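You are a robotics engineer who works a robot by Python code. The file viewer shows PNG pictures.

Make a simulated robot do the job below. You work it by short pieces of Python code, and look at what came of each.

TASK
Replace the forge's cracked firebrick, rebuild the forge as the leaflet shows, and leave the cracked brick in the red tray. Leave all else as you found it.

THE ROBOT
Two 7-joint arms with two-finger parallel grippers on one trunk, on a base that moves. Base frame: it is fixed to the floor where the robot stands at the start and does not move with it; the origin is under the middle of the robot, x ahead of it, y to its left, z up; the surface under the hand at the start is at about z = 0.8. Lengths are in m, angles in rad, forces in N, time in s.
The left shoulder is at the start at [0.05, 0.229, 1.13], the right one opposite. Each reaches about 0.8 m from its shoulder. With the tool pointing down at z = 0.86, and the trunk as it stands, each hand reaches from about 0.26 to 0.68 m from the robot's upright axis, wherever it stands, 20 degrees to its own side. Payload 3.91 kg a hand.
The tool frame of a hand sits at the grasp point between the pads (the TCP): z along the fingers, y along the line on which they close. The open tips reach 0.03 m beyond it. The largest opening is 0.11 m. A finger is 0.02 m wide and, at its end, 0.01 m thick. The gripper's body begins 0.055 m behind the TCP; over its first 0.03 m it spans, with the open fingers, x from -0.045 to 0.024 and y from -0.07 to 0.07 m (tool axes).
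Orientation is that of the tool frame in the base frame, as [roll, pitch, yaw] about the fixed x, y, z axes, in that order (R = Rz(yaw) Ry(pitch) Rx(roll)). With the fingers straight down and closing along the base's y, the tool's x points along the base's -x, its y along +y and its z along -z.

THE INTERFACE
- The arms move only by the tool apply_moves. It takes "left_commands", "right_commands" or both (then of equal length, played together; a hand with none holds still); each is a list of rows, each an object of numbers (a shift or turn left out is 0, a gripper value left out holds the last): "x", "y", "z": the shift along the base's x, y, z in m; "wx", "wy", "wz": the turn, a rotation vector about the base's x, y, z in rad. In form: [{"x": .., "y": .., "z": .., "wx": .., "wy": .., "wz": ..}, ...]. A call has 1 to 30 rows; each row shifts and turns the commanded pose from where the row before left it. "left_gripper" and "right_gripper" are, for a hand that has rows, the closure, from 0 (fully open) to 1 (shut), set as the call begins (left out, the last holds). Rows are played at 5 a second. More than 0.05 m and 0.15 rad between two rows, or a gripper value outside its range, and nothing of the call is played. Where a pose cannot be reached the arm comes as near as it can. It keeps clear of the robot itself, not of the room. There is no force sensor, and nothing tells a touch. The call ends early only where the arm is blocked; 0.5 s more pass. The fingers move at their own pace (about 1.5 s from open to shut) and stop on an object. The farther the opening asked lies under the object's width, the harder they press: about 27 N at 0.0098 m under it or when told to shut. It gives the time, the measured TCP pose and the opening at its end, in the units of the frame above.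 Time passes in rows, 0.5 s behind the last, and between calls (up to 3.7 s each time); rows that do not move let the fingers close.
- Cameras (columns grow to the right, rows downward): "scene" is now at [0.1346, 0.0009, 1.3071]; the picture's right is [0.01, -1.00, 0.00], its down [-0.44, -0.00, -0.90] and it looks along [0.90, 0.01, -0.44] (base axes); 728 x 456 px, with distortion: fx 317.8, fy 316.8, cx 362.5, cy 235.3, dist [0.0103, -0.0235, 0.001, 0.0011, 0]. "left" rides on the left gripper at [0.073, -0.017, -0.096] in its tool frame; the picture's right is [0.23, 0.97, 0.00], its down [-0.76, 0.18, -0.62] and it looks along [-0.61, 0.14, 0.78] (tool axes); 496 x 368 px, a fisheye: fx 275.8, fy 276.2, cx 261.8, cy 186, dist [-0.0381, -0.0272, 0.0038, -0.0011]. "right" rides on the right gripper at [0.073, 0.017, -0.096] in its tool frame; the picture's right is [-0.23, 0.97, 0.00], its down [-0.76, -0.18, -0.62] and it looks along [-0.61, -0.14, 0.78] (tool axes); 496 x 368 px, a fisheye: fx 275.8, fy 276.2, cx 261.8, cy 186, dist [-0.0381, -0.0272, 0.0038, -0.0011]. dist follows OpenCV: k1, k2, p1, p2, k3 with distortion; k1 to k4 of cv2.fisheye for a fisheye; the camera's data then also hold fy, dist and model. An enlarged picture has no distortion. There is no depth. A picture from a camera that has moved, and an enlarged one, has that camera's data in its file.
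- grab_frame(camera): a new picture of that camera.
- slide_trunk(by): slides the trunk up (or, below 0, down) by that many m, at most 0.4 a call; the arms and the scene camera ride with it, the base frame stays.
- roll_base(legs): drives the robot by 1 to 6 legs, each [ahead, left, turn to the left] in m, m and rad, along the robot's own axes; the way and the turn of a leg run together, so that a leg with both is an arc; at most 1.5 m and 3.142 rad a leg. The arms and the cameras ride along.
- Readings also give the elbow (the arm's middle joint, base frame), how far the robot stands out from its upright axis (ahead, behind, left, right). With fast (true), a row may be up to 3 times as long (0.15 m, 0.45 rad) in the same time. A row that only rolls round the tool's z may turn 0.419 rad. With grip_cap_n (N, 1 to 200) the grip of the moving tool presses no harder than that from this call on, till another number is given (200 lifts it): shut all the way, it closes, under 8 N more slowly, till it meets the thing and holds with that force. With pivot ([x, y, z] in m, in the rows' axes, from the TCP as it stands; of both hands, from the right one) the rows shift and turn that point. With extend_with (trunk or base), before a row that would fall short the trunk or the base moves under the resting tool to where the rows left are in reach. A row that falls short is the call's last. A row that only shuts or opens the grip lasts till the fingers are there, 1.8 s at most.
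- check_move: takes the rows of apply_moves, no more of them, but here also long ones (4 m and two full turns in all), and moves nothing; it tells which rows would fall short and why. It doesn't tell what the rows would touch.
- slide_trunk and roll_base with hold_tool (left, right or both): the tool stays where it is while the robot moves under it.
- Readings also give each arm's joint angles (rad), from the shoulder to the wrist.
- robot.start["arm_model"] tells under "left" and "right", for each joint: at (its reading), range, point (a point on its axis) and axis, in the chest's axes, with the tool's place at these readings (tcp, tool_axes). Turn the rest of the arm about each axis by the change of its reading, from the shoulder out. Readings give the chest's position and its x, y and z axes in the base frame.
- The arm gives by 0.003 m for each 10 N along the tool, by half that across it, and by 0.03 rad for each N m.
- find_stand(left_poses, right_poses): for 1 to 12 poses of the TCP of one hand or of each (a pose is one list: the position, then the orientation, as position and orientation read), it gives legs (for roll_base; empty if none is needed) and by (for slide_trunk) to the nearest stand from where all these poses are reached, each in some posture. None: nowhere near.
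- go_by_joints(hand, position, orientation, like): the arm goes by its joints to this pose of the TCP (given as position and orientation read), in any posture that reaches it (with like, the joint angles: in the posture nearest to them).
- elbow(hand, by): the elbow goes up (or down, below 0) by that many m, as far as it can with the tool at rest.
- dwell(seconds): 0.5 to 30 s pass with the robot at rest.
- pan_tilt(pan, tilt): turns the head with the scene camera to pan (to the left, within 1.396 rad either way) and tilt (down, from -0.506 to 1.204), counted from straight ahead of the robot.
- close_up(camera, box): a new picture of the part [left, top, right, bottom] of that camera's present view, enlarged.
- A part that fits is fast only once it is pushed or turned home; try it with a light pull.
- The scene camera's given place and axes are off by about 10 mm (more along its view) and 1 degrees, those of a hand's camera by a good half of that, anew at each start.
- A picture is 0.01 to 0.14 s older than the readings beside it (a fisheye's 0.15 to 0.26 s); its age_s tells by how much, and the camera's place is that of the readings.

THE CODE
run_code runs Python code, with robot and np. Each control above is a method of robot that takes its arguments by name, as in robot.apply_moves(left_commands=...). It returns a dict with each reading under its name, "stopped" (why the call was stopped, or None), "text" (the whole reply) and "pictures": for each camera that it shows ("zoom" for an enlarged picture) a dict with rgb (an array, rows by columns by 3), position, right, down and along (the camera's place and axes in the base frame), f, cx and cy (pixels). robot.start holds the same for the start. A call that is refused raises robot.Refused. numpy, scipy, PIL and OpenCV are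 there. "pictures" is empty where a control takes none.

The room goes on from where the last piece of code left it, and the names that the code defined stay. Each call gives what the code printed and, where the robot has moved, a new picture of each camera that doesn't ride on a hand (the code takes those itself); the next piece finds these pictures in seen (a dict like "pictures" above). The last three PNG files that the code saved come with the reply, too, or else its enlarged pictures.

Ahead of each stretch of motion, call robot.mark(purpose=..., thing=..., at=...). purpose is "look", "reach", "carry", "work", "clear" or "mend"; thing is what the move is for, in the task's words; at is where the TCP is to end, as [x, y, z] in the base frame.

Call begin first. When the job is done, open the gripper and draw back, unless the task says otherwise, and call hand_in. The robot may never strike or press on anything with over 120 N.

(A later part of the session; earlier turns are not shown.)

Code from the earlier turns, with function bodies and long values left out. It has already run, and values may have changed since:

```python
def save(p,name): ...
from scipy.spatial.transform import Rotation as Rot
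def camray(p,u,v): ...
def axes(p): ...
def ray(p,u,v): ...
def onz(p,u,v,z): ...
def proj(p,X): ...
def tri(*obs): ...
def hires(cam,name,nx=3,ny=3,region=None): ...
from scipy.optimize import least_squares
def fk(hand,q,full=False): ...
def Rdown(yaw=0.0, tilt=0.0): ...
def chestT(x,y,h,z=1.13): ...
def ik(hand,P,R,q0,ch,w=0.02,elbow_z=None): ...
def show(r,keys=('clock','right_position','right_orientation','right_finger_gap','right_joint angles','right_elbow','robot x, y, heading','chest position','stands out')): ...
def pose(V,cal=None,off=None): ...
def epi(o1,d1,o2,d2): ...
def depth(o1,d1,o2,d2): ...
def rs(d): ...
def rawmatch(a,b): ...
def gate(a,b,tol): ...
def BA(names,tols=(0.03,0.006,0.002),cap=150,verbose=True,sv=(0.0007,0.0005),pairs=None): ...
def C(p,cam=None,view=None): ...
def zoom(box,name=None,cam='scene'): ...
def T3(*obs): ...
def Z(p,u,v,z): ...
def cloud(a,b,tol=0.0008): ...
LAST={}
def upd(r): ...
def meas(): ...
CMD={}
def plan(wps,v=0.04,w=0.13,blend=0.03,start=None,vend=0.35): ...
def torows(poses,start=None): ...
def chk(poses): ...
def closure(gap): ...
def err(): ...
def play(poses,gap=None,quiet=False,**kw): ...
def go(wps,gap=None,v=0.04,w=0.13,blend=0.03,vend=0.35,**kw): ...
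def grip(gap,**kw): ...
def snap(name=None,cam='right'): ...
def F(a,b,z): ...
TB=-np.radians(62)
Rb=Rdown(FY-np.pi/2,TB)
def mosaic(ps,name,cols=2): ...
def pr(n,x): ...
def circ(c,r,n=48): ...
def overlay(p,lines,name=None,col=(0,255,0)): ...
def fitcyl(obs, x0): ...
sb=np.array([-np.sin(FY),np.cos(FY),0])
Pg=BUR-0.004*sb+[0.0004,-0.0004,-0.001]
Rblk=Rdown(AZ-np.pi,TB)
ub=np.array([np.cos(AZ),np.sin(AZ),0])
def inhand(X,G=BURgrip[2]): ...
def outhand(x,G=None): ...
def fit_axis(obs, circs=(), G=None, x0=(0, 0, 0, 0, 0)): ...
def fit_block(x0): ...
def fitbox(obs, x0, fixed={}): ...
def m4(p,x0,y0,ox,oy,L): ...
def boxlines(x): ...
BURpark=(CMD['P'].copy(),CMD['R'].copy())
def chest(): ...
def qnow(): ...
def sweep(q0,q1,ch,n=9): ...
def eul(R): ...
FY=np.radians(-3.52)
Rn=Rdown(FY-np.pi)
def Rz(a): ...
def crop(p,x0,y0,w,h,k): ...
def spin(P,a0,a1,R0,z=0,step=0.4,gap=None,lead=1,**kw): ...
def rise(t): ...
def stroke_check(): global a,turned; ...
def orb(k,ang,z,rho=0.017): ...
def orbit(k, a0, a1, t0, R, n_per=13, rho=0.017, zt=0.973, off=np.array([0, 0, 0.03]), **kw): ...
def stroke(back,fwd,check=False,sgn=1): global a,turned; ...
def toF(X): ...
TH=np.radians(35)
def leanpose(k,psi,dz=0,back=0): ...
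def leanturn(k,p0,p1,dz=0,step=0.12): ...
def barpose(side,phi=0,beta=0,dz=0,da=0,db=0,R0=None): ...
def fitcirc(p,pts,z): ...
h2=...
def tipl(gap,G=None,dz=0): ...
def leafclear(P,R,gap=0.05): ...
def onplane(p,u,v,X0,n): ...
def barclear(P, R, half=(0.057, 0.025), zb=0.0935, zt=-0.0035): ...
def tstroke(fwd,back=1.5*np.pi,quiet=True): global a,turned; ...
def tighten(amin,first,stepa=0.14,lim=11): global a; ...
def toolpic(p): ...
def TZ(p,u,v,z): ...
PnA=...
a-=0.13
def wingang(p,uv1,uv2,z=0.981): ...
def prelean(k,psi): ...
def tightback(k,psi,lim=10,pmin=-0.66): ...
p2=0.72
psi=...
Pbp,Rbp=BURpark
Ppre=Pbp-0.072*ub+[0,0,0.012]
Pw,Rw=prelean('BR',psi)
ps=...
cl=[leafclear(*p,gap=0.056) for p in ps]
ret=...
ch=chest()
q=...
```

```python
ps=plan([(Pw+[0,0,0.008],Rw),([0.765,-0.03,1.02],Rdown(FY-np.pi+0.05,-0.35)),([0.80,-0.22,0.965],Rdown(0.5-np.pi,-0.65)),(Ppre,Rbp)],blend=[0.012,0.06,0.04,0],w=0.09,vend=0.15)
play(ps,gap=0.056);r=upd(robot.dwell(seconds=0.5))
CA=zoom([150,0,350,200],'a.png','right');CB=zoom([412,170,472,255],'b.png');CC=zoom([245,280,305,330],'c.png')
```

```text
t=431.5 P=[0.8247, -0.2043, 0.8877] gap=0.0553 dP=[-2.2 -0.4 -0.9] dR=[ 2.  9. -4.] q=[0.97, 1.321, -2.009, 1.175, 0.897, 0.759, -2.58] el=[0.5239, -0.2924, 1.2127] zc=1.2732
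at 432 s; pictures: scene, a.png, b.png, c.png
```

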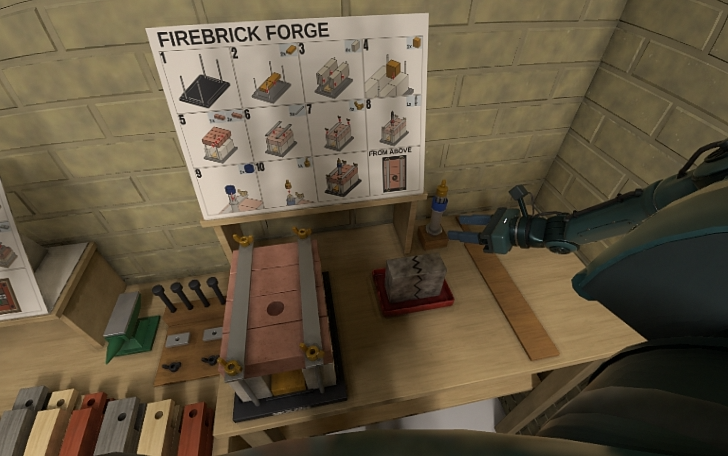

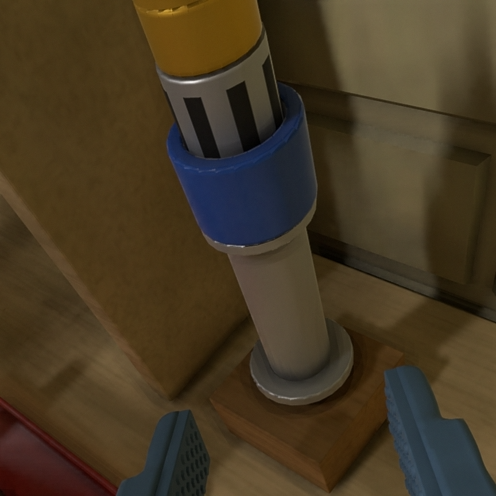

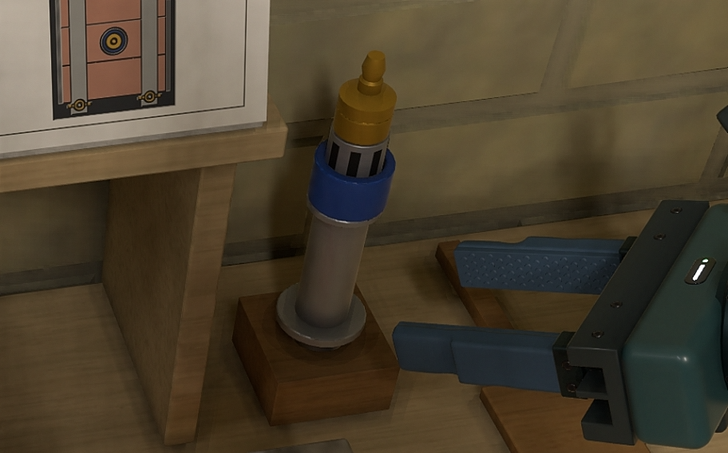

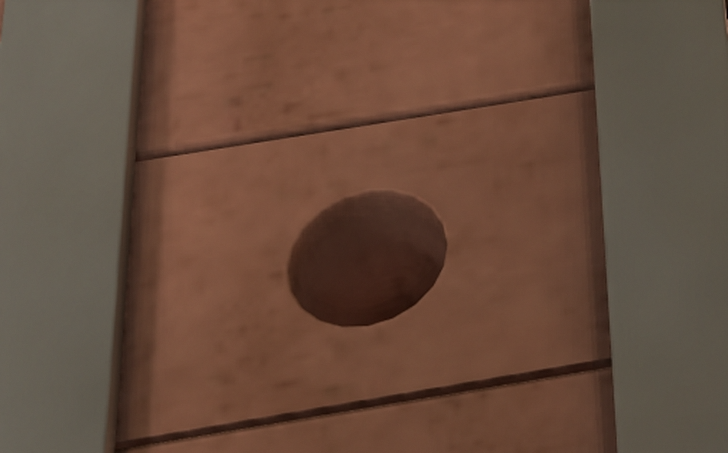

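```python
def fit_burner(obs,cs,x0):
    # x: flange-top centre (3) and lean (2); heights are counted from the flange top
    def ax(x): u=np.r_[x[3:5],1.];return x[:3],u/np.linalg.norm(u)
    def res(x):
        c,u=ax(x);out=[]
        for p,uu,vv,r in obs:
            o,d=ray(C(p),uu,vv);n=np.cross(d,u);n/=np.linalg.norm(n);s=n@(c-o);out.append(abs(s)-r if r else s)
        for p,uu,vv,h,r in cs:
            o,d=ray(C(p),uu,vv);cc=c+h*u;X=o+d*((cc-o)@u)/(d@u);out.append((np.linalg.norm(X-cc)-r)*0.7)
        return np.array(out)*1e3
    s=least_squares(res,x0,x_scale=0.01);return ax(s.x),np.round(s.fun,1)
obs=[(CA,229,258,.0125),(CA,267,355,.0125),(CA,308,235,.0125),(CA,328,338,.0125),(CA,168,155,.0175),(CA,200,228,.0175),(CA,305,112,.0175),(CA,317,185,.0175),(CA,135,10,.014),(CA,157,62,.014),(CA,259,5,.014),
(CB,312,220,.0125),(CB,299,295,.0125),(CB,368,228,.0125),(CB,350,308,.0125),(CB,375,54,0)]
cs=[(CA,u,v,0,0.0125) for u,v in[(272,368),(295,380),(320,368)]]+[(CB,u,v,0,0.0125) for u,v in[(300,314),(322,327),(345,320)]]
(cB,uB),e=fit_burner(obs,cs,[0.885,-0.157,0.847,0,0]);print(cB,uB,e)
hN,rN=fitcirc(CC,[(288,275),(299,236),(330,205),(378,190),(425,205),(446,240),(436,280),(400,313),(355,326),(310,314)],0.953);print('hole',hN,toF(hN),rN,'was',h2)
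```

```text
[ 0.8849 -0.1569  0.847 ] [0.0161 0.0044 0.9999] [ 0.4 -0.2  0.1 -0.1  0.6  0.2  0.2  0.2 -1.  -1.5 -2.1  0.1 -0.3 -0.2 -0.6 -0.3  0.1  1.1  0.2 -0.6 -0.4 -0.7]
hole [0.6768 0.2278 0.953 ] [-0.029 -0.001  0.953] 0.013858923145019002 was [0.6769 0.2281 0.953 ]
at 432 s; pictures: none, as the robot has not moved
```

```python
dRb=Rot.from_rotvec(np.cross([0,0,1],uB)).as_matrix();Rg=dRb@Rblk
Pgb=cB+0.032*uB-0.003*ub+[0.001,0,0.0005]
go([(Pgb-0.03*ub+[0,0,0.002],Rg),(Pgb,Rg)],v=0.025,blend=0.012,vend=0.2)
play([(Pgb,Rg)]*3,gap=0.0)
BURIN=False
HOLE=np.array([0.6770,0.2281,0.953])
Pins=np.r_[HOLE[:2]-0.003*sb[:2],0.9895]
robot.mark(purpose='carry',thing='burner into the roof',at=list(Pins))
go([(Pgb+0.04*uB,Rg)],v=0.014,vend=0.6)
CD=zoom([412,150,472,245],'a.png');CE=snap('b.png')
```

```text
t=433.6 P=[0.8832, -0.1596, 0.8788] gap=0.0553 dP=[-0.9 -0.9 -0.7] dR=[ 5.  4. -1.] q=[1.056, 1.162, -2.004, 1.054, 0.777, 0.604, -2.405] el=[0.5578, -0.2655, 1.1978] zc=1.2732
t=435.0 P=[0.8831, -0.1593, 0.8789] gap=0.0247 dP=[-1.  -0.6 -0.6] dR=[9. 4. 0.] q=[1.056, 1.162, -2.004, 1.054, 0.778, 0.604, -2.405] el=[0.5578, -0.2655, 1.1978] zc=1.2732
t=436.3 P=[0.8835, -0.1607, 0.9188] gap=0.0247 dP=[-1.2 -2.2 -0.6] dR=[ 5.  6. -2.] q=[1.182, 1.267, -2.021, 1.199, 0.654, 0.52, -2.318] el=[0.5443, -0.2801, 1.2236] zc=1.2732
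at 436 s; pictures: scene, a.png, b.png
```

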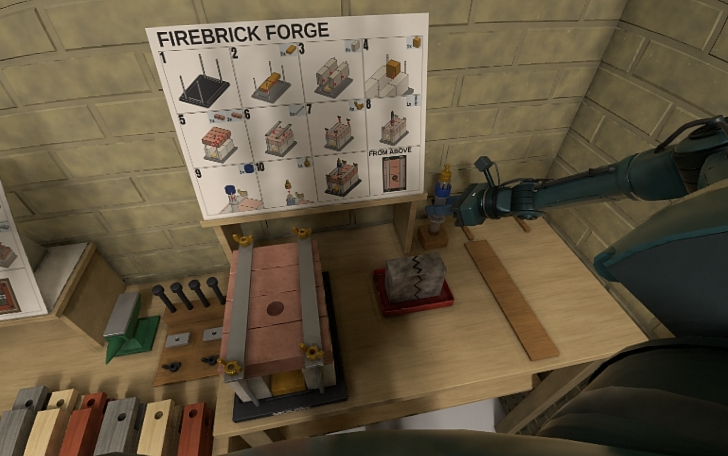

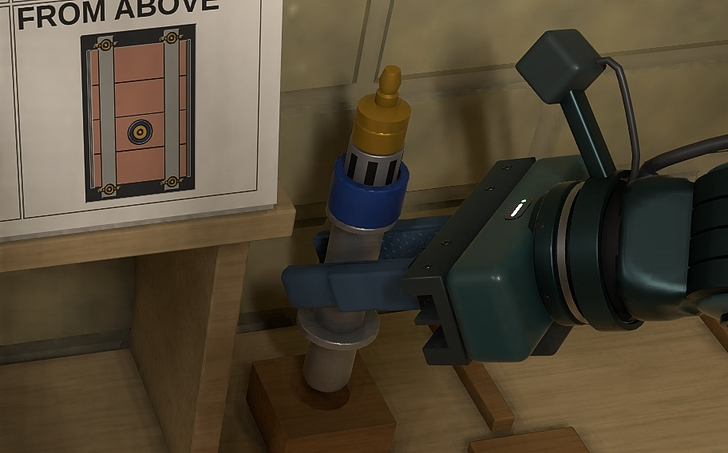

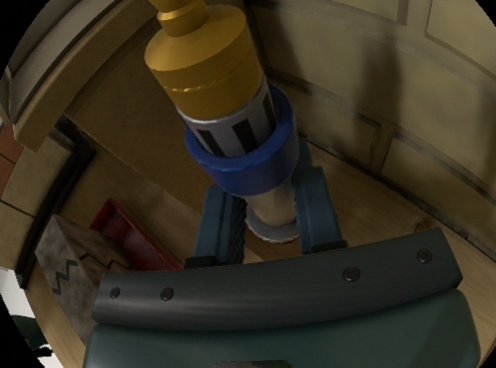

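```python
ps=plan([([0.86,-0.172,0.955],Rblk),([0.80,-0.17,1.01],Rblk),([0.735,0.0,1.065],Rdown(1.15-np.pi,TB)),(Pins+[0,-0.02,0.075],Rb),(Pins+[0,0,0.05],Rb)],blend=[0.015,0.03,0.06,0.015,0],v=0.035,w=0.1,vend=0.12)
cl=[leafclear(*p,gap=0.025) for p in ps];print(min(cl),[np.round(p[0],3) for p in ps])
if min(cl)>0.008 and 'short' not in chk(ps):
    play(ps);r=upd(robot.dwell(seconds=0.5));print(err())
    CF=zoom([215,205,315,335],'a.png');CG=zoom([245,265,300,325],'b.png');CH=zoom([225,175,345,265],None,'right');CI=zoom([120,0,330,260],None,'right');mosaic([CH,CI],'c.png')
```

```text
0.0218 [array([ 0.877, -0.163,  0.931]), array([ 0.861, -0.17 ,  0.952]), array([ 0.838, -0.171,  0.976]), array([ 0.813, -0.169,  0.998]), array([ 0.793, -0.15 ,  1.016]), array([ 0.781, -0.121,  1.026]), array([ 0.77 , -0.091,  1.036]), array([ 0.758, -0.061,  1.045]), array([ 0.747, -0.031,  1.054]), array([0.736, 0.001, 1.061]), array([0.726, 0.032, 1.064]), array([0.717, 0.064, 1.065]), array([0.708, 0.097, 1.065]), array([0.698, 0.129, 1.065]), array([0.689, 0.161, 1.065]), array([0.68 , 0.193, 1.064]), array([0.677, 0.214, 1.054]), array([0.677, 0.223, 1.043]), array([0.677, 0.225, 1.04 ])]
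19 rows: every row is in reach
t=440.6 P=[0.6763, 0.2239, 1.0383] gap=0.0247 dP=[-0.5 -1.2 -1.2] dR=[ 1.  5. -4.] q=[1.388, 1.002, -1.855, 2.075, -1.51, 0.171, -0.393] el=[0.6098, -0.22, 1.2287] zc=1.27
(array([-0.4122, -0.9059, -1.3   ]), array([2.3586, 6.6931, 0.054 ]))
at 441 s; pictures: scene, a.png, b.png, c.png
```

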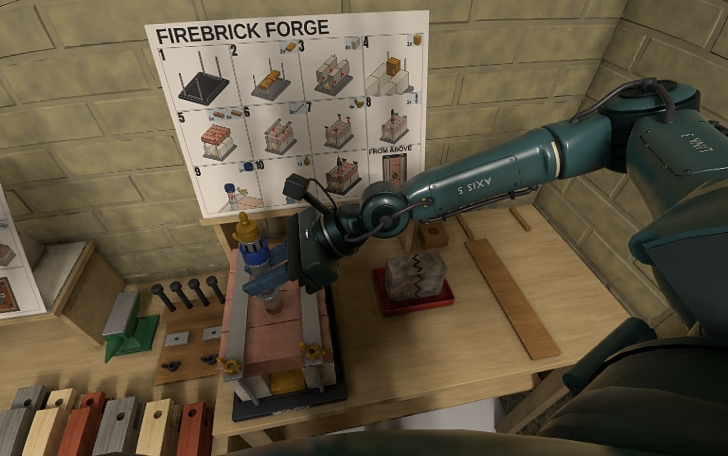

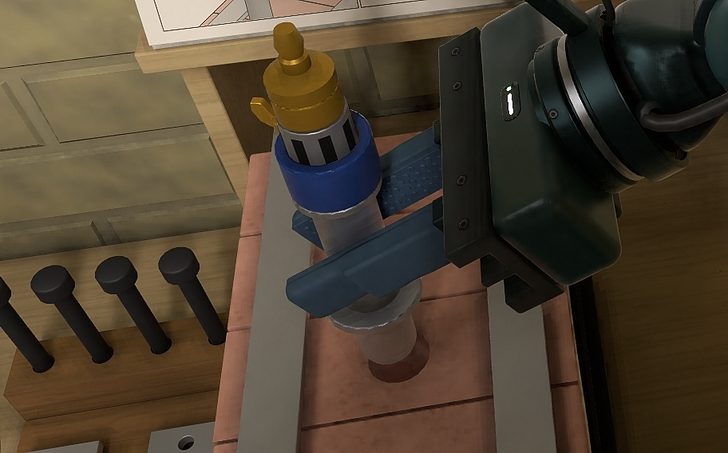

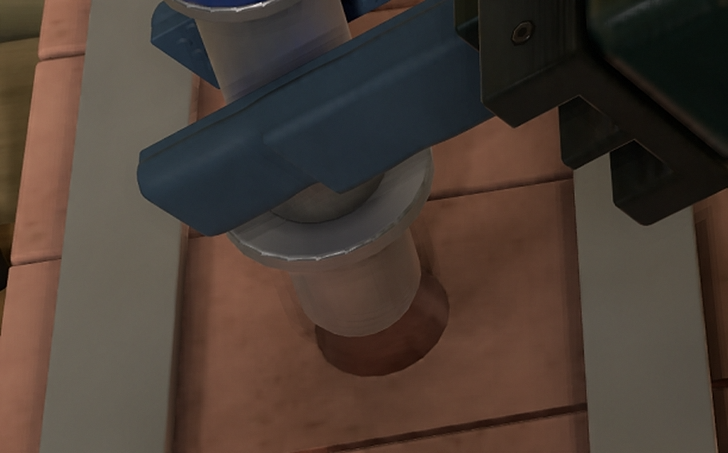

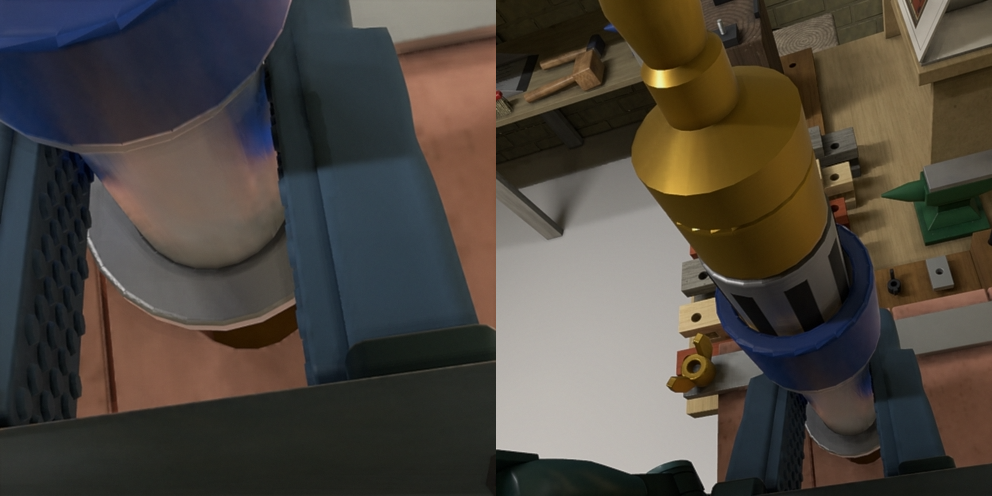

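```python
print(CMD, Pins, HOLE, sb)
print(meas(), err())
from PIL import Image
for nm,p in [('CF',CF),('CG',CG),('CH',CH),('CI',CI)]:
    print(nm,p['rgb'].shape,p['f'],p['cx'],p['cy'],np.round(p['position'],4))
Image.fromarray(CF['rgb']).save('cf.png');Image.fromarray(CG['rgb']).save('cg.png');Image.fromarray(CH['rgb']).save('ch.png')
```

```text
{'P': array([0.6768, 0.2251, 1.0395]), 'R': array([[ 0.0291,  0.9981,  0.0547],
       [ 0.4686, -0.0619,  0.8813],
       [ 0.8829,  0.    , -0.4695]])} [0.6768 0.2251 0.9895] [0.677  0.2281 0.953 ] [0.0626 0.998  0.    ]
(array([0.6764, 0.2242, 1.0382]), array([[ 0.035 ,  0.9981,  0.0515],
       [ 0.4665, -0.0619,  0.8824],
       [ 0.8838, -0.0068, -0.4677]])) (array([-0.4122, -0.9059, -1.3   ]), array([2.3586, 6.6931, 0.054 ]))
CF (453, 728, 3) 1105.4 703.2 105.9 [0.3657 0.1563 1.4127]
CG (453, 728, 3) 2397.1 1042.6 -224.3 [0.3657 0.1563 1.4127]
CH (496, 496, 3) 1074.4 148.6 105.4 [0.6909 0.1725 1.1478]
CI (496, 496, 3) 385.9 331.1 376.6 [0.6909 0.1725 1.1478]
at 441 s; pictures: cf.png, cg.png, ch.png
```

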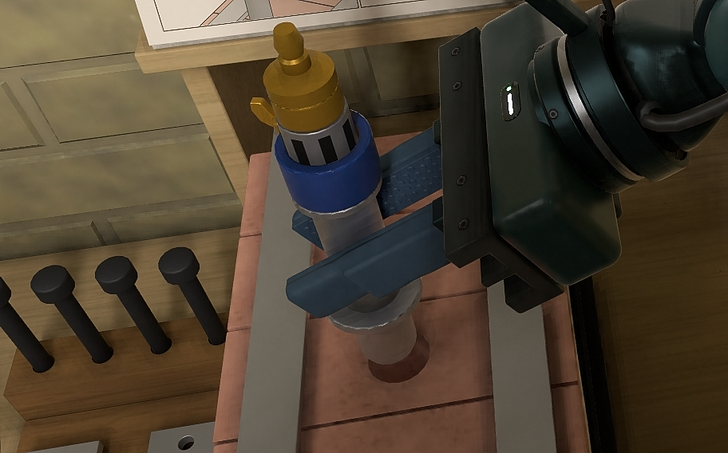

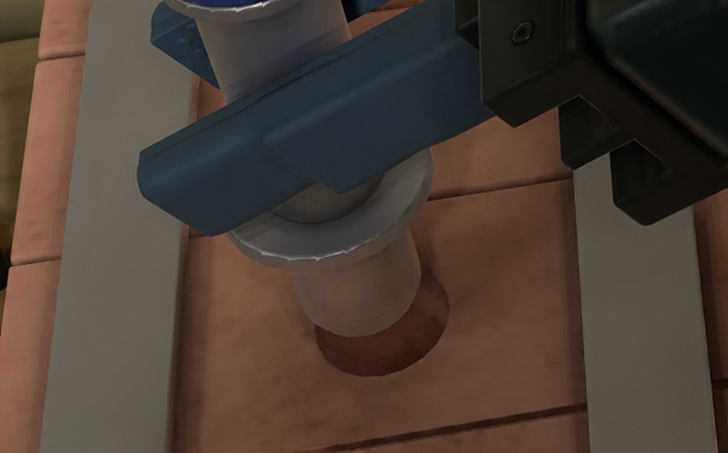

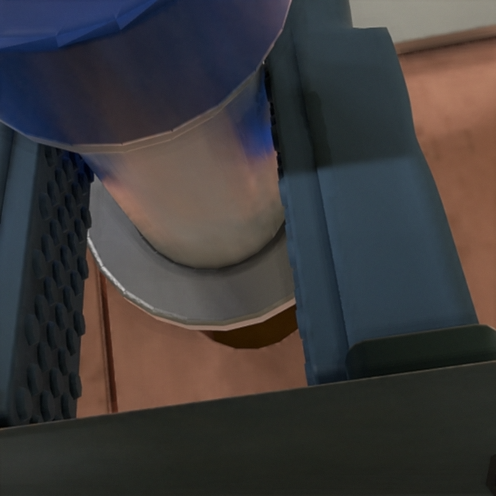

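```python
q=zoom([0,0,10,10]) if False else None
im=Image.fromarray(CG['rgb']).crop((260,200,480,400)).resize((880,800),Image.LANCZOS)
a=np.array(im).astype(float); a=np.clip((a-20)*2.0,0,255).astype(np.uint8); Image.fromarray(a).save('cg2.png')
```

```text
at 441 s; pictures: cg2.png
```

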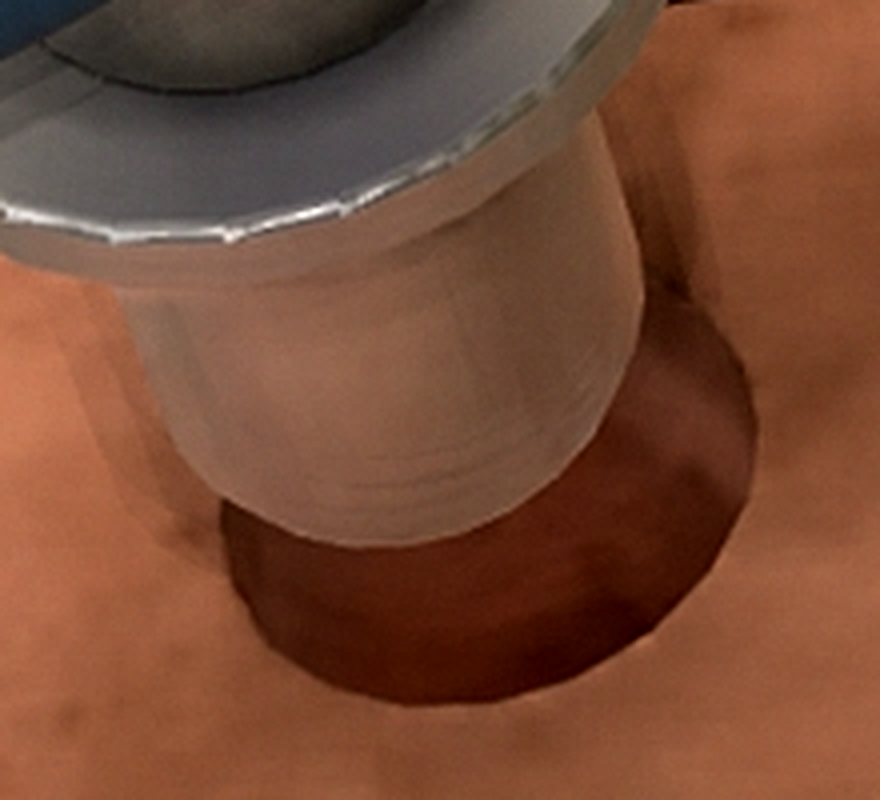

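```python
cv=lambda L:[(260+(u+0.5)/4-0.5,200+(v+0.5)/4-0.5) for u,v in L]
rim=cv([(221,510),(232,585),(270,648),(335,690),(410,706),(495,703),(577,680),(652,637),(712,570),(750,497),(757,425),(742,360),(700,305)])
end=cv([(185,455),(222,497),(290,535),(370,547),(440,542),(505,517),(562,478),(605,420),(635,345)])
hc,hr=fitcirc(CG,rim,0.953);print('hole',hc,hr)
for z in (0.961,0.963,0.965,0.967): print(z,fitcirc(CG,end,z))
sp=cv([(115,292),(165,415),(597,110),(637,250)])
obs=[(CG,u,v,0.0125) for u,v in sp]+[(CG,199,28,0.0125),(CG,224,98,0.0125),(CG,340,0,0.0125),(CG,350,35,0.0125),(CF,285,30,0)]
obs+=[(CH,85,160,0.0125),(CH,135,230,0.0125)]
cs=[(CH,u,v,0,0.0125) for u,v in [(140,235),(170,260),(210,268),(250,258),(283,225)]]+[(CG,u,v,0,0.0125) for u,v in cv([(50,50),(100,77),(190,92),(280,82),(360,50),(420,5)])]
(c,u),r=fit_burner(obs,cs,np.r_[0.677,0.228,1.006,0,0]);print(c,u,r)
for h in (-0.0435,): print('end',c+h*u)
```

```text
hole [0.6768 0.2278 0.953 ] 0.014043406274360477
0.961 (array([0.68  , 0.2302, 0.961 ]), np.float64(0.011939204298488498))
0.963 (array([0.6785, 0.2299, 0.963 ]), np.float64(0.011884141834978677))
0.965 (array([0.6771, 0.2296, 0.965 ]), np.float64(0.011829079371469388))
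0.967 (array([0.6757, 0.2293, 0.967 ]), np.float64(0.011774016908044306))
[0.6759 0.2283 1.0075] [ 0.0181 -0.0099  0.9998] [ 0.3  0.1 -0.5 -0.6  0.1  0.2 -0.4 -0.5  0.1  0.3  0.5  0.3  0.8  1.1  1.4  1.3  0.1  0.  -0.2 -0.3 -0.4 -0.6]
end [0.6751 0.2288 0.964 ]
at 441 s; pictures: none, as the robot has not moved
```

```python
def blines(c,u):
    e1=np.cross(u,[0,1,0]);e1/=np.linalg.norm(e1);e2=np.cross(u,e1)
    t=np.linspace(0,2*np.pi,49)
    ring=lambda h,r:[c+h*u+r*(np.cos(a)*e1+np.sin(a)*e2) for a in t]
    return [ring(0,0.0125),ring(0,0.020),ring(-0.0435,0.012)]
o1=overlay(CG,blines(c,u)+[circ(hc,0.014)],'o1.png')
o2=overlay(CH,blines(c,u)+[circ(hc,0.014)],'o2.png')
```

```text
at 441 s; pictures: o1.png, o2.png
```

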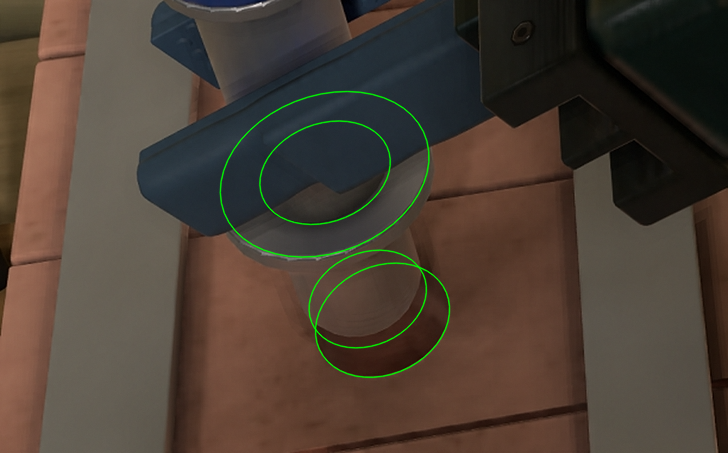

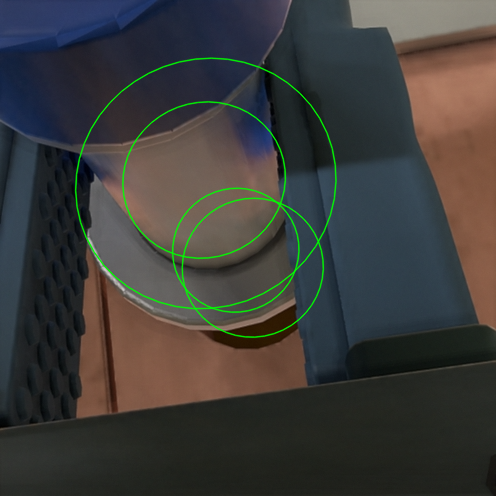

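```python
Pin2=Pins+np.array([-0.0005,-0.0018,0.0])
robot.mark(purpose='carry',thing='burner into the roof',at=list(map(float,Pin2)))
r=play([(Pin2+[0,0,0.047],Rb),(Pin2+[0,0,0.043],Rb),(Pin2+[0,0,0.039],Rb),(Pin2+[0,0,0.036],Rb),(Pin2+[0,0,0.034],Rb)])
def boxof(p,P,w):
    uv=proj(C(p),np.array([P]))[0];return [uv[0]-w,uv[1]-w*0.625,uv[0]+w,uv[1]+w*0.625]
s=snap(None,'scene')
bx=boxof(s,[0.677,0.228,0.975],48);print(bx)
CJ=zoom([float(b) for b in bx],'cj.png')
```

```text
t=442.3 P=[0.676, 0.2225, 1.0226] gap=0.0247 dP=[-0.3 -0.8 -0.9] dR=[ 4.  6. -2.] q=[1.332, 0.998, -1.843, 2.051, -1.468, 0.154, -0.476] el=[0.6113, -0.2194, 1.2161] zc=1.2701
[np.float64(223.98398920554934), np.float64(269.3840521376142), np.float64(319.98398920554934), np.float64(329.3840521376142)]
at 442 s; pictures: scene, cj.png
```

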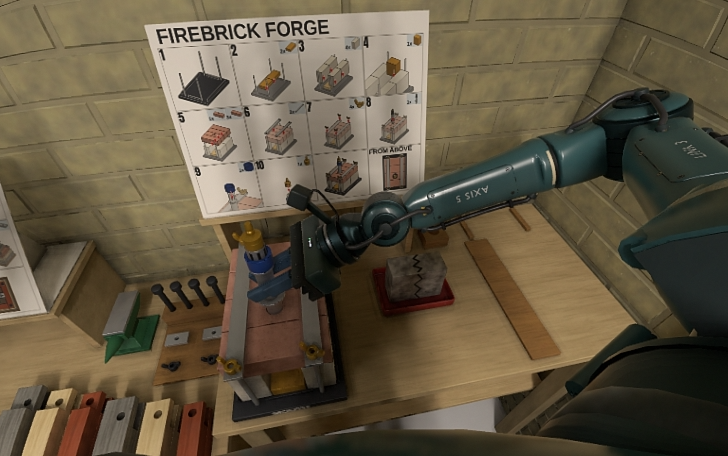

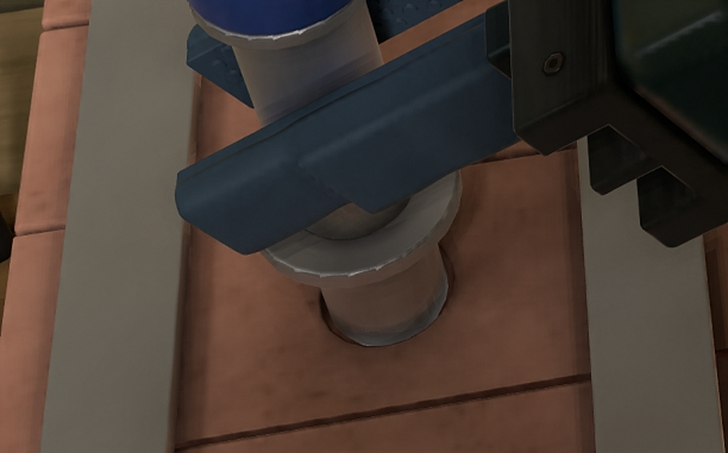

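```python
r=play([(Pin2+[0,0,h],Rb) for h in (0.030,0.023,0.016,0.010,0.005,0.002,0.0,-0.001,-0.002)])
s=snap(None,'scene')
CK=zoom([220,262,320,325],'ck.png')
print(err())
```

```text
t=444.2 P=[0.6754, 0.2232, 0.9911] gap=0.0247 dP=[-0.9 -0.1  3.6] dR=[ 7. -1. -3.] q=[1.194, 0.97, -1.777, 1.986, -1.382, 0.136, -0.651] el=[0.608, -0.2156, 1.195] zc=1.2686
(array([-0.9122, -0.1059,  3.6   ]), array([ 6.8645, -0.7126, -3.3614]))
at 444 s; pictures: scene, ck.png
```

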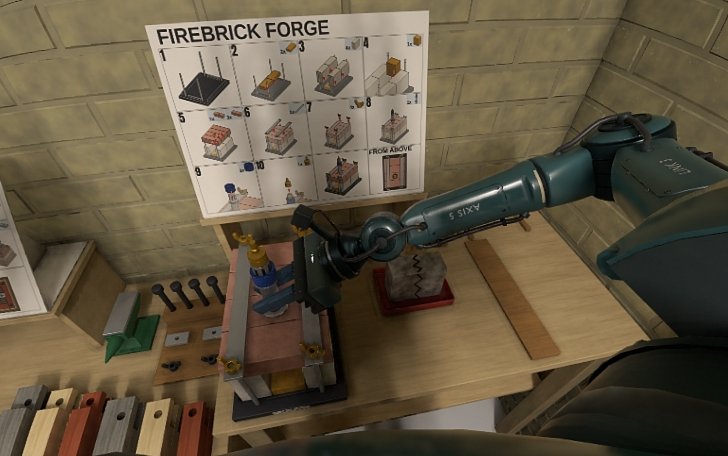

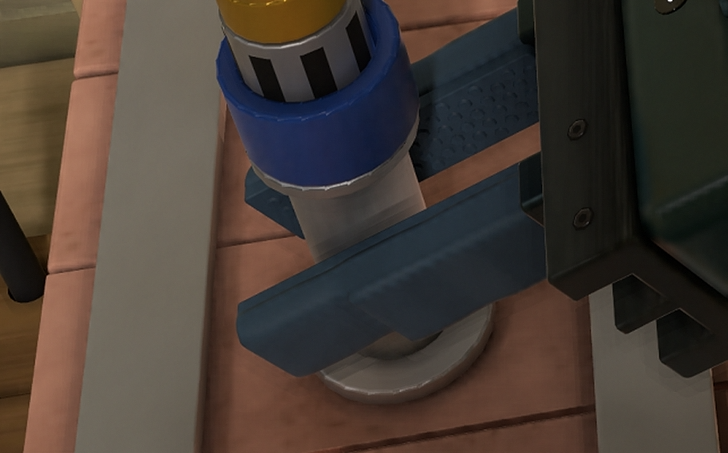

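```python
CL=zoom([255,300,300,328],'cl.png')
hs=snap('hs.png','right')
CM=zoom([225,140,352,267],'cm.png','right')
print(CM['position'],CM['f'],CM['cx'],CM['cy'])
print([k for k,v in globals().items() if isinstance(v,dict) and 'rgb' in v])
```

```text
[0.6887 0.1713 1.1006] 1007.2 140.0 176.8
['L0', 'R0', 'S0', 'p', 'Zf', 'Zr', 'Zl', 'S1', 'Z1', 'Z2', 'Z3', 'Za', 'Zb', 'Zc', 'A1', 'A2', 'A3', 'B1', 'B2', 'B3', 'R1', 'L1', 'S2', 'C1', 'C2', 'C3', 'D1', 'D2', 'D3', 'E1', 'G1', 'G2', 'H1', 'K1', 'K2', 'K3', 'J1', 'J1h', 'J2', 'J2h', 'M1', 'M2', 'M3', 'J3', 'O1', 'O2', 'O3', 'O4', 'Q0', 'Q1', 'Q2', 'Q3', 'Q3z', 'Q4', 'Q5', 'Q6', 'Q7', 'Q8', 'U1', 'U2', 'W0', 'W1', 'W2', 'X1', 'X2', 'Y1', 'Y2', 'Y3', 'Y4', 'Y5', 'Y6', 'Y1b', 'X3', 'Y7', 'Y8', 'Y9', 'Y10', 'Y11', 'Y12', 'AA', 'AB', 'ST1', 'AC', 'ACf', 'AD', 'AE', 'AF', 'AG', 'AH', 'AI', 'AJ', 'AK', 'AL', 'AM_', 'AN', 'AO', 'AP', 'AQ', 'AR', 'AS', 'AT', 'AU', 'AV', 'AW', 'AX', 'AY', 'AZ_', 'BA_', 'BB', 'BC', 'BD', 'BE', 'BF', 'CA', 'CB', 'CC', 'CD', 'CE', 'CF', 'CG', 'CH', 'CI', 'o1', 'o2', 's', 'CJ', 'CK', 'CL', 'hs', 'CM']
at 444 s; pictures: cl.png, hs.png, cm.png
```

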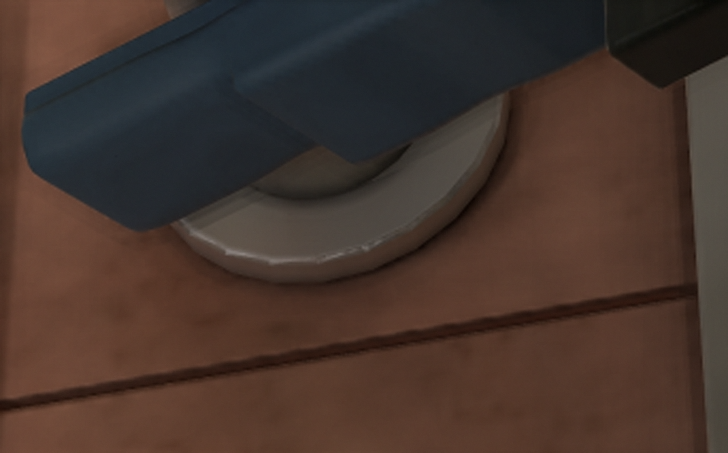

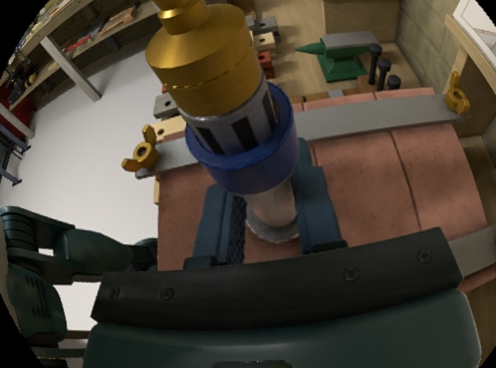

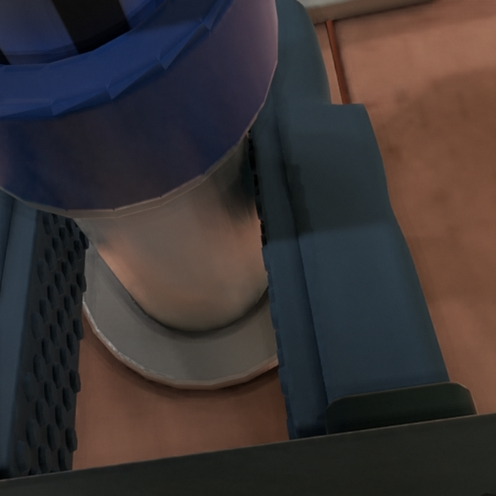

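```python
jl=[(252,187),(285,197),(315,200),(350,192),(380,175),(408,148)]
top=[(180,222),(195,238),(225,253),(270,262),(320,260),(375,246),(425,217),(465,180),(490,142),(501,105)]
bot=[(197,255),(235,276),(280,284),(330,281),(380,266),(425,244),(460,216),(490,175),(507,135)]
for nm,L,z in (('junction',jl,0.9575),('top',top,0.9575),('bottom',bot,0.953)): print(nm,fitcirc(CL,L,z))
jm=[(135,297),(150,316),(175,329),(205,331),(235,320),(262,295)]
tm=[(85,305),(100,338),(130,366),(165,382),(205,386),(245,378),(277,360)]
print('hand junction',fitcirc(CM,jm,0.9575),'top',fitcirc(CM,tm,0.9575))
# the same features while the burner hung free (flange top then at 1.0075 by the fit)
print('free: hand junction',fitcirc(CH,[(140,235),(170,260),(210,268),(250,258),(283,225)],1.0075))
print('free: scene junction',fitcirc(CG,cv([(50,50),(100,77),(190,92),(280,82),(360,50),(420,5)]),1.0075))
print('free: scene top',fitcirc(CG,cv([(5,215),(115,238),(230,236),(345,210),(455,160),(545,92),(610,15)]),1.0075))
def intool(p,X):
    P,R=p['tcp'] if 'tcp' in p else (None,None)
# in-hand position of the junction: ray through its lowest point in the camera frame
for p,(uu,vv) in ((CH,(208,268)),(CM,(193,332))):
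    o,d=ray(p,uu,vv); print(np.round(d,4))
```

```text
junction (array([0.6767, 0.2276, 0.9575]), np.float64(0.011975508648486696))
top (array([0.6773, 0.2275, 0.9575]), np.float64(0.020903926914369795))
bottom (array([0.6777, 0.2276, 0.953 ]), np.float64(0.02135659804611513))
hand junction (array([0.6752, 0.2261, 0.9575]), np.float64(0.012137896915374716)) top (array([0.6755, 0.2255, 0.9575]), np.float64(0.020419071582370343))
free: hand junction (array([0.6767, 0.2269, 1.0075]), np.float64(0.012928445108430584))
free: scene junction (array([0.6763, 0.229 , 1.0075]), np.float64(0.012288994473664952))
free: scene top (array([0.6758, 0.2287, 1.0075]), np.float64(0.020344437192237334))
[-0.1025  0.2688 -0.9578]
[-0.0984  0.2713 -0.9574]
at 444 s; pictures: none, as the robot has not moved
```

```python
La=zoom([350,90,430,200],'la.png')
Lb=zoom([190,150,370,215],'lb.png')
Lc=zoom([250,90,430,155],'lc.png')
```

```text
at 444 s; pictures: la.png, lb.png, lc.png
```

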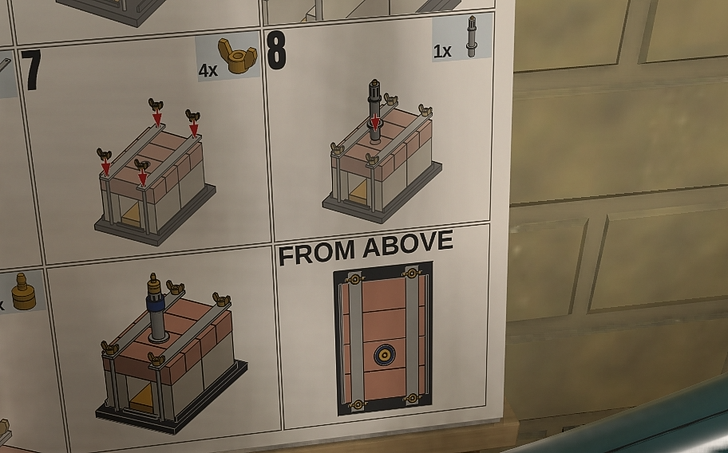

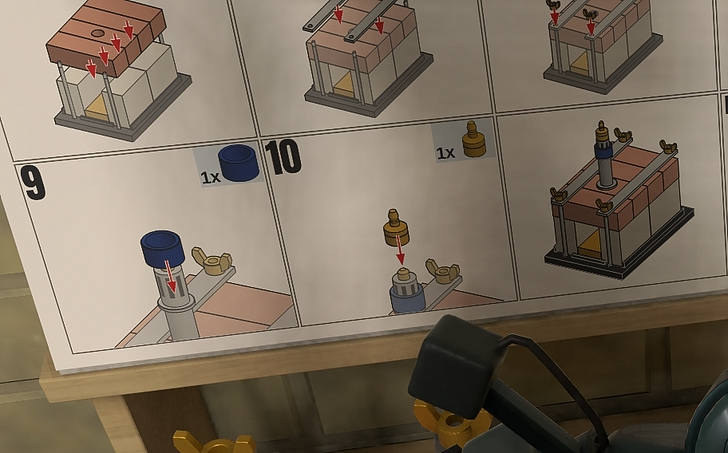

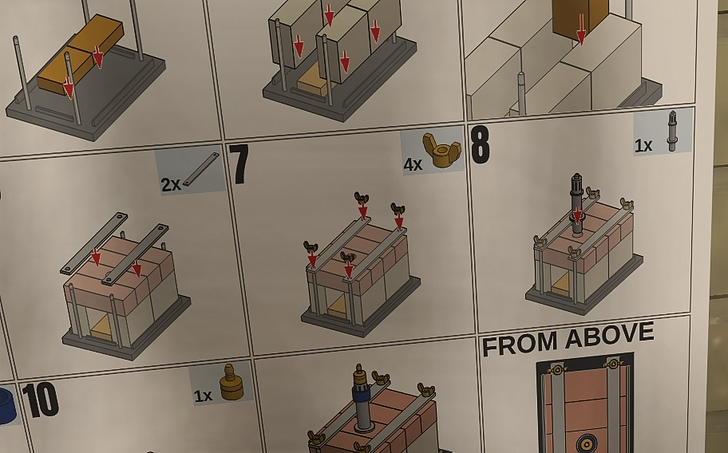

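```python
Pn=Pin2+np.array([0,0,0.0015])
zt=Rb[:,2]
W=[(Pn-0.06*zt,Rb),(Pn-0.13*zt+np.array([-0.01,0,0.035]),Rb)]
ps=plan(W,start=(Pn,Rb),v=0.035)
print(len(ps),ps[-1][0]); print(chk(ps))
print([leafclear(P,R,0.056) for P,R in ps])
```

```text
7 [0.6592 0.1087 1.087 ]
7 rows: every row is in reach
every row is in reach
[0.1113, 0.1143, 0.121, 0.1304, 0.1402, 0.1469, 0.1505]
at 444 s; pictures: scene
```

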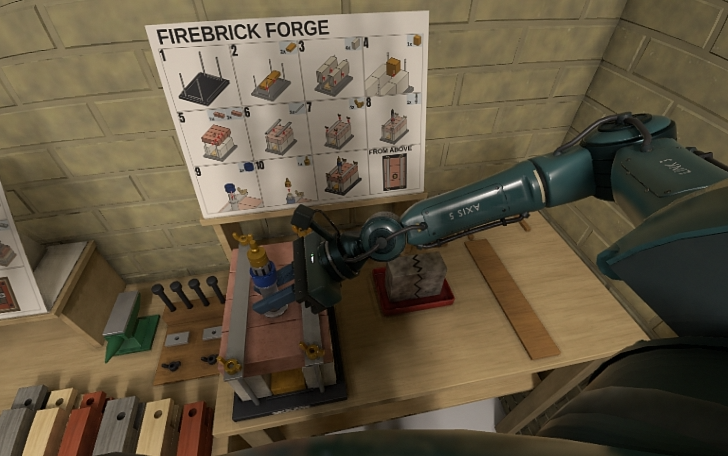

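```python
robot.mark(purpose='clear',thing='burner',at=[0.659,0.109,1.087])
r=play([(Pn,Rb)]*3,gap=0.058)
if r['right_finger_gap']>0.05:
    r=go(W,v=0.035)
s=snap(None,'scene')
DA=zoom([200,215,360,425],'da.png')
DB=zoom([232,225,322,325],'db.png')
DC=snap('dc.png','right')
```

```text
t=444.9 P=[0.6747, 0.2232, 0.9904] gap=0.0578 dP=[-1.6 -0.1 -0.6] dR=[ 0.  2. -2.] q=[1.213, 0.969, -1.799, 1.988, -1.405, 0.133, -0.621] el=[0.6087, -0.2156, 1.1964] zc=1.2684
t=446.8 P=[0.6574, 0.1084, 1.0874] gap=0.0578 dP=[-1.8 -0.3  0.4] dR=[0. 3. 0.] q=[1.112, 1.463, -1.447, 2.25, -0.932, 0.452, -1.03] el=[0.5002, -0.3128, 1.2457] zc=1.2687
at 447 s; pictures: scene, da.png, db.png, dc.png
```

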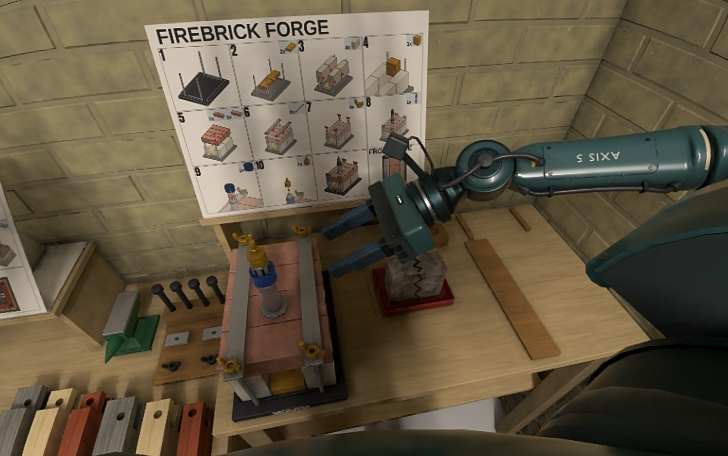

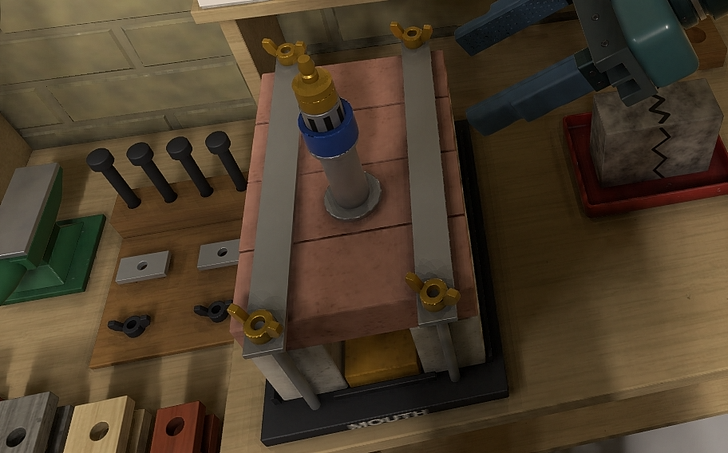

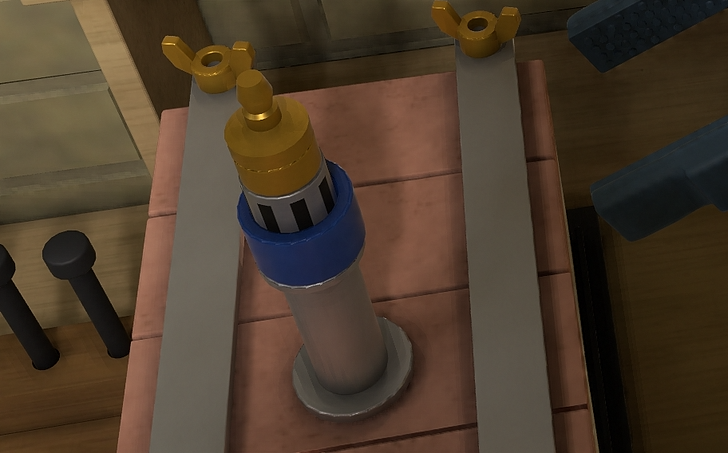

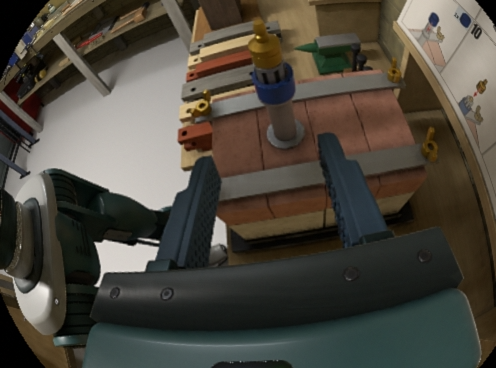

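```python
DD=zoom([225,10,345,160],'dd.png','right')
DE=zoom([170,50,450,260],None,'right')
DF=zoom([355,225,475,325],None)
DG=zoom([215,330,355,425],None)
def fit(p,w=728,h=456):
    im=Image.fromarray(np.asarray(p['rgb']).astype(np.uint8)); im.thumbnail((w,h)); c=Image.new('RGB',(w,h)); c.paste(im,(0,0)); return c
M=Image.new('RGB',(1456,912))
for i,p in enumerate([DE,DF,DG,robot.start['pictures']['scene']]): M.paste(fit(p),((i%2)*728,(i//2)*456))
M.save('m.png')
print(fitcirc(DB,[(293,375),(300,398),(322,414),(355,415),(388,400),(408,375),(412,350),(402,328)],0.9575))
```

```text
(array([0.6773, 0.2275, 0.9575]), np.float64(0.020799973587915164))
at 447 s; pictures: dd.png, m.png
```

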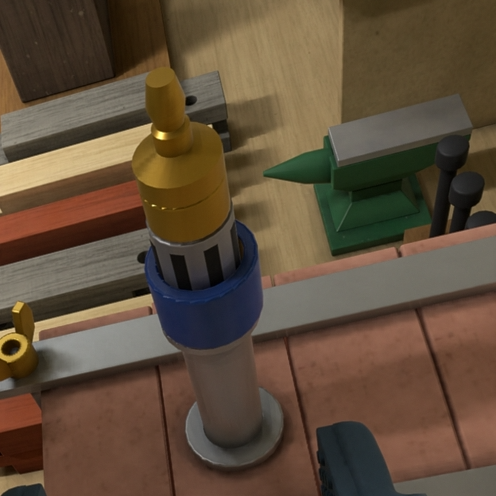

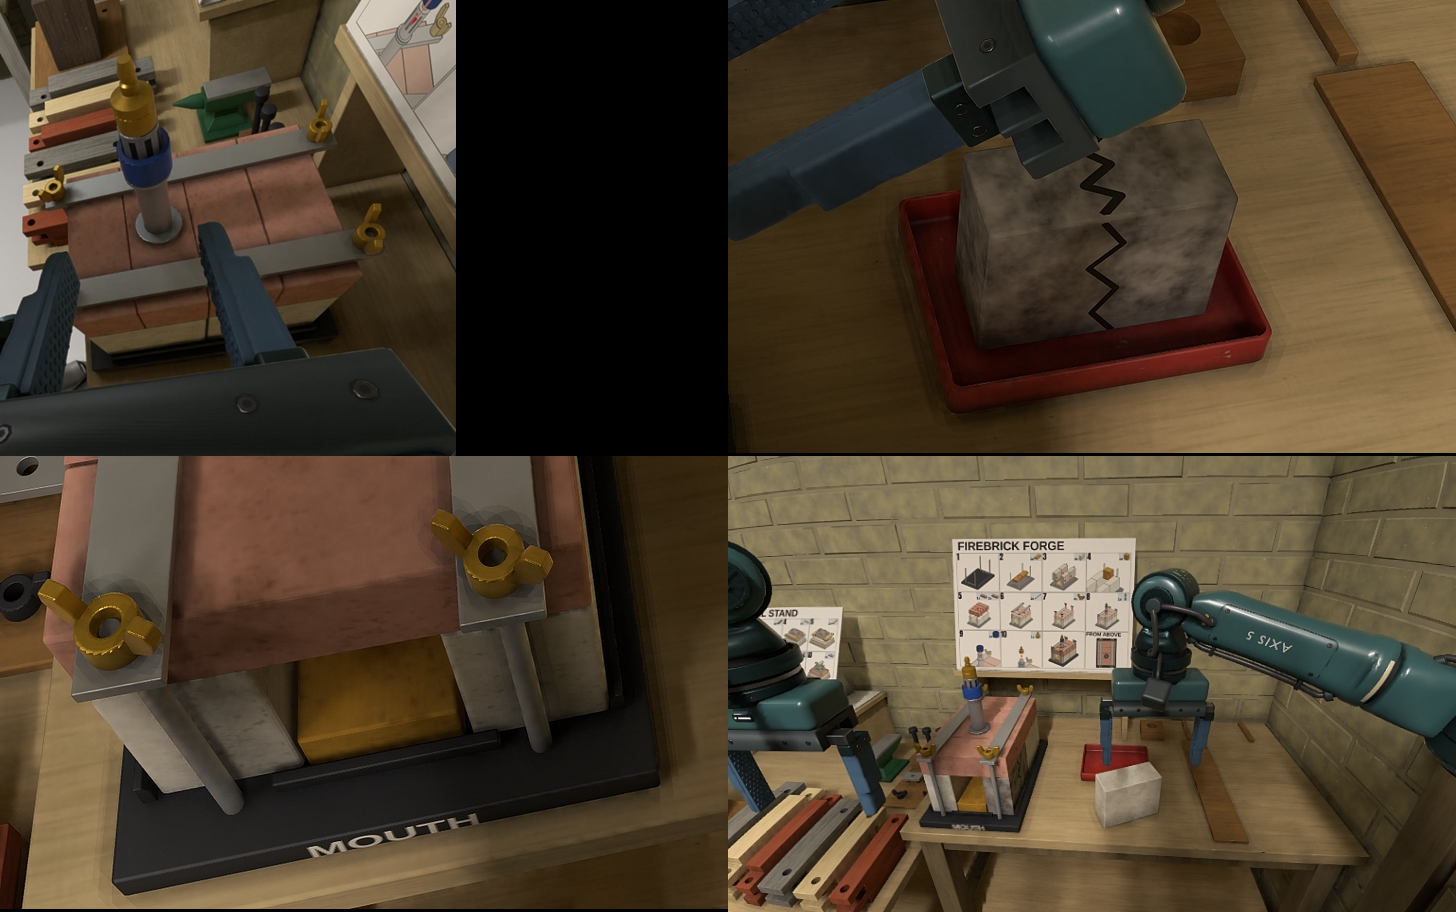

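Request:
hand_in()

```text
Handed in.
```

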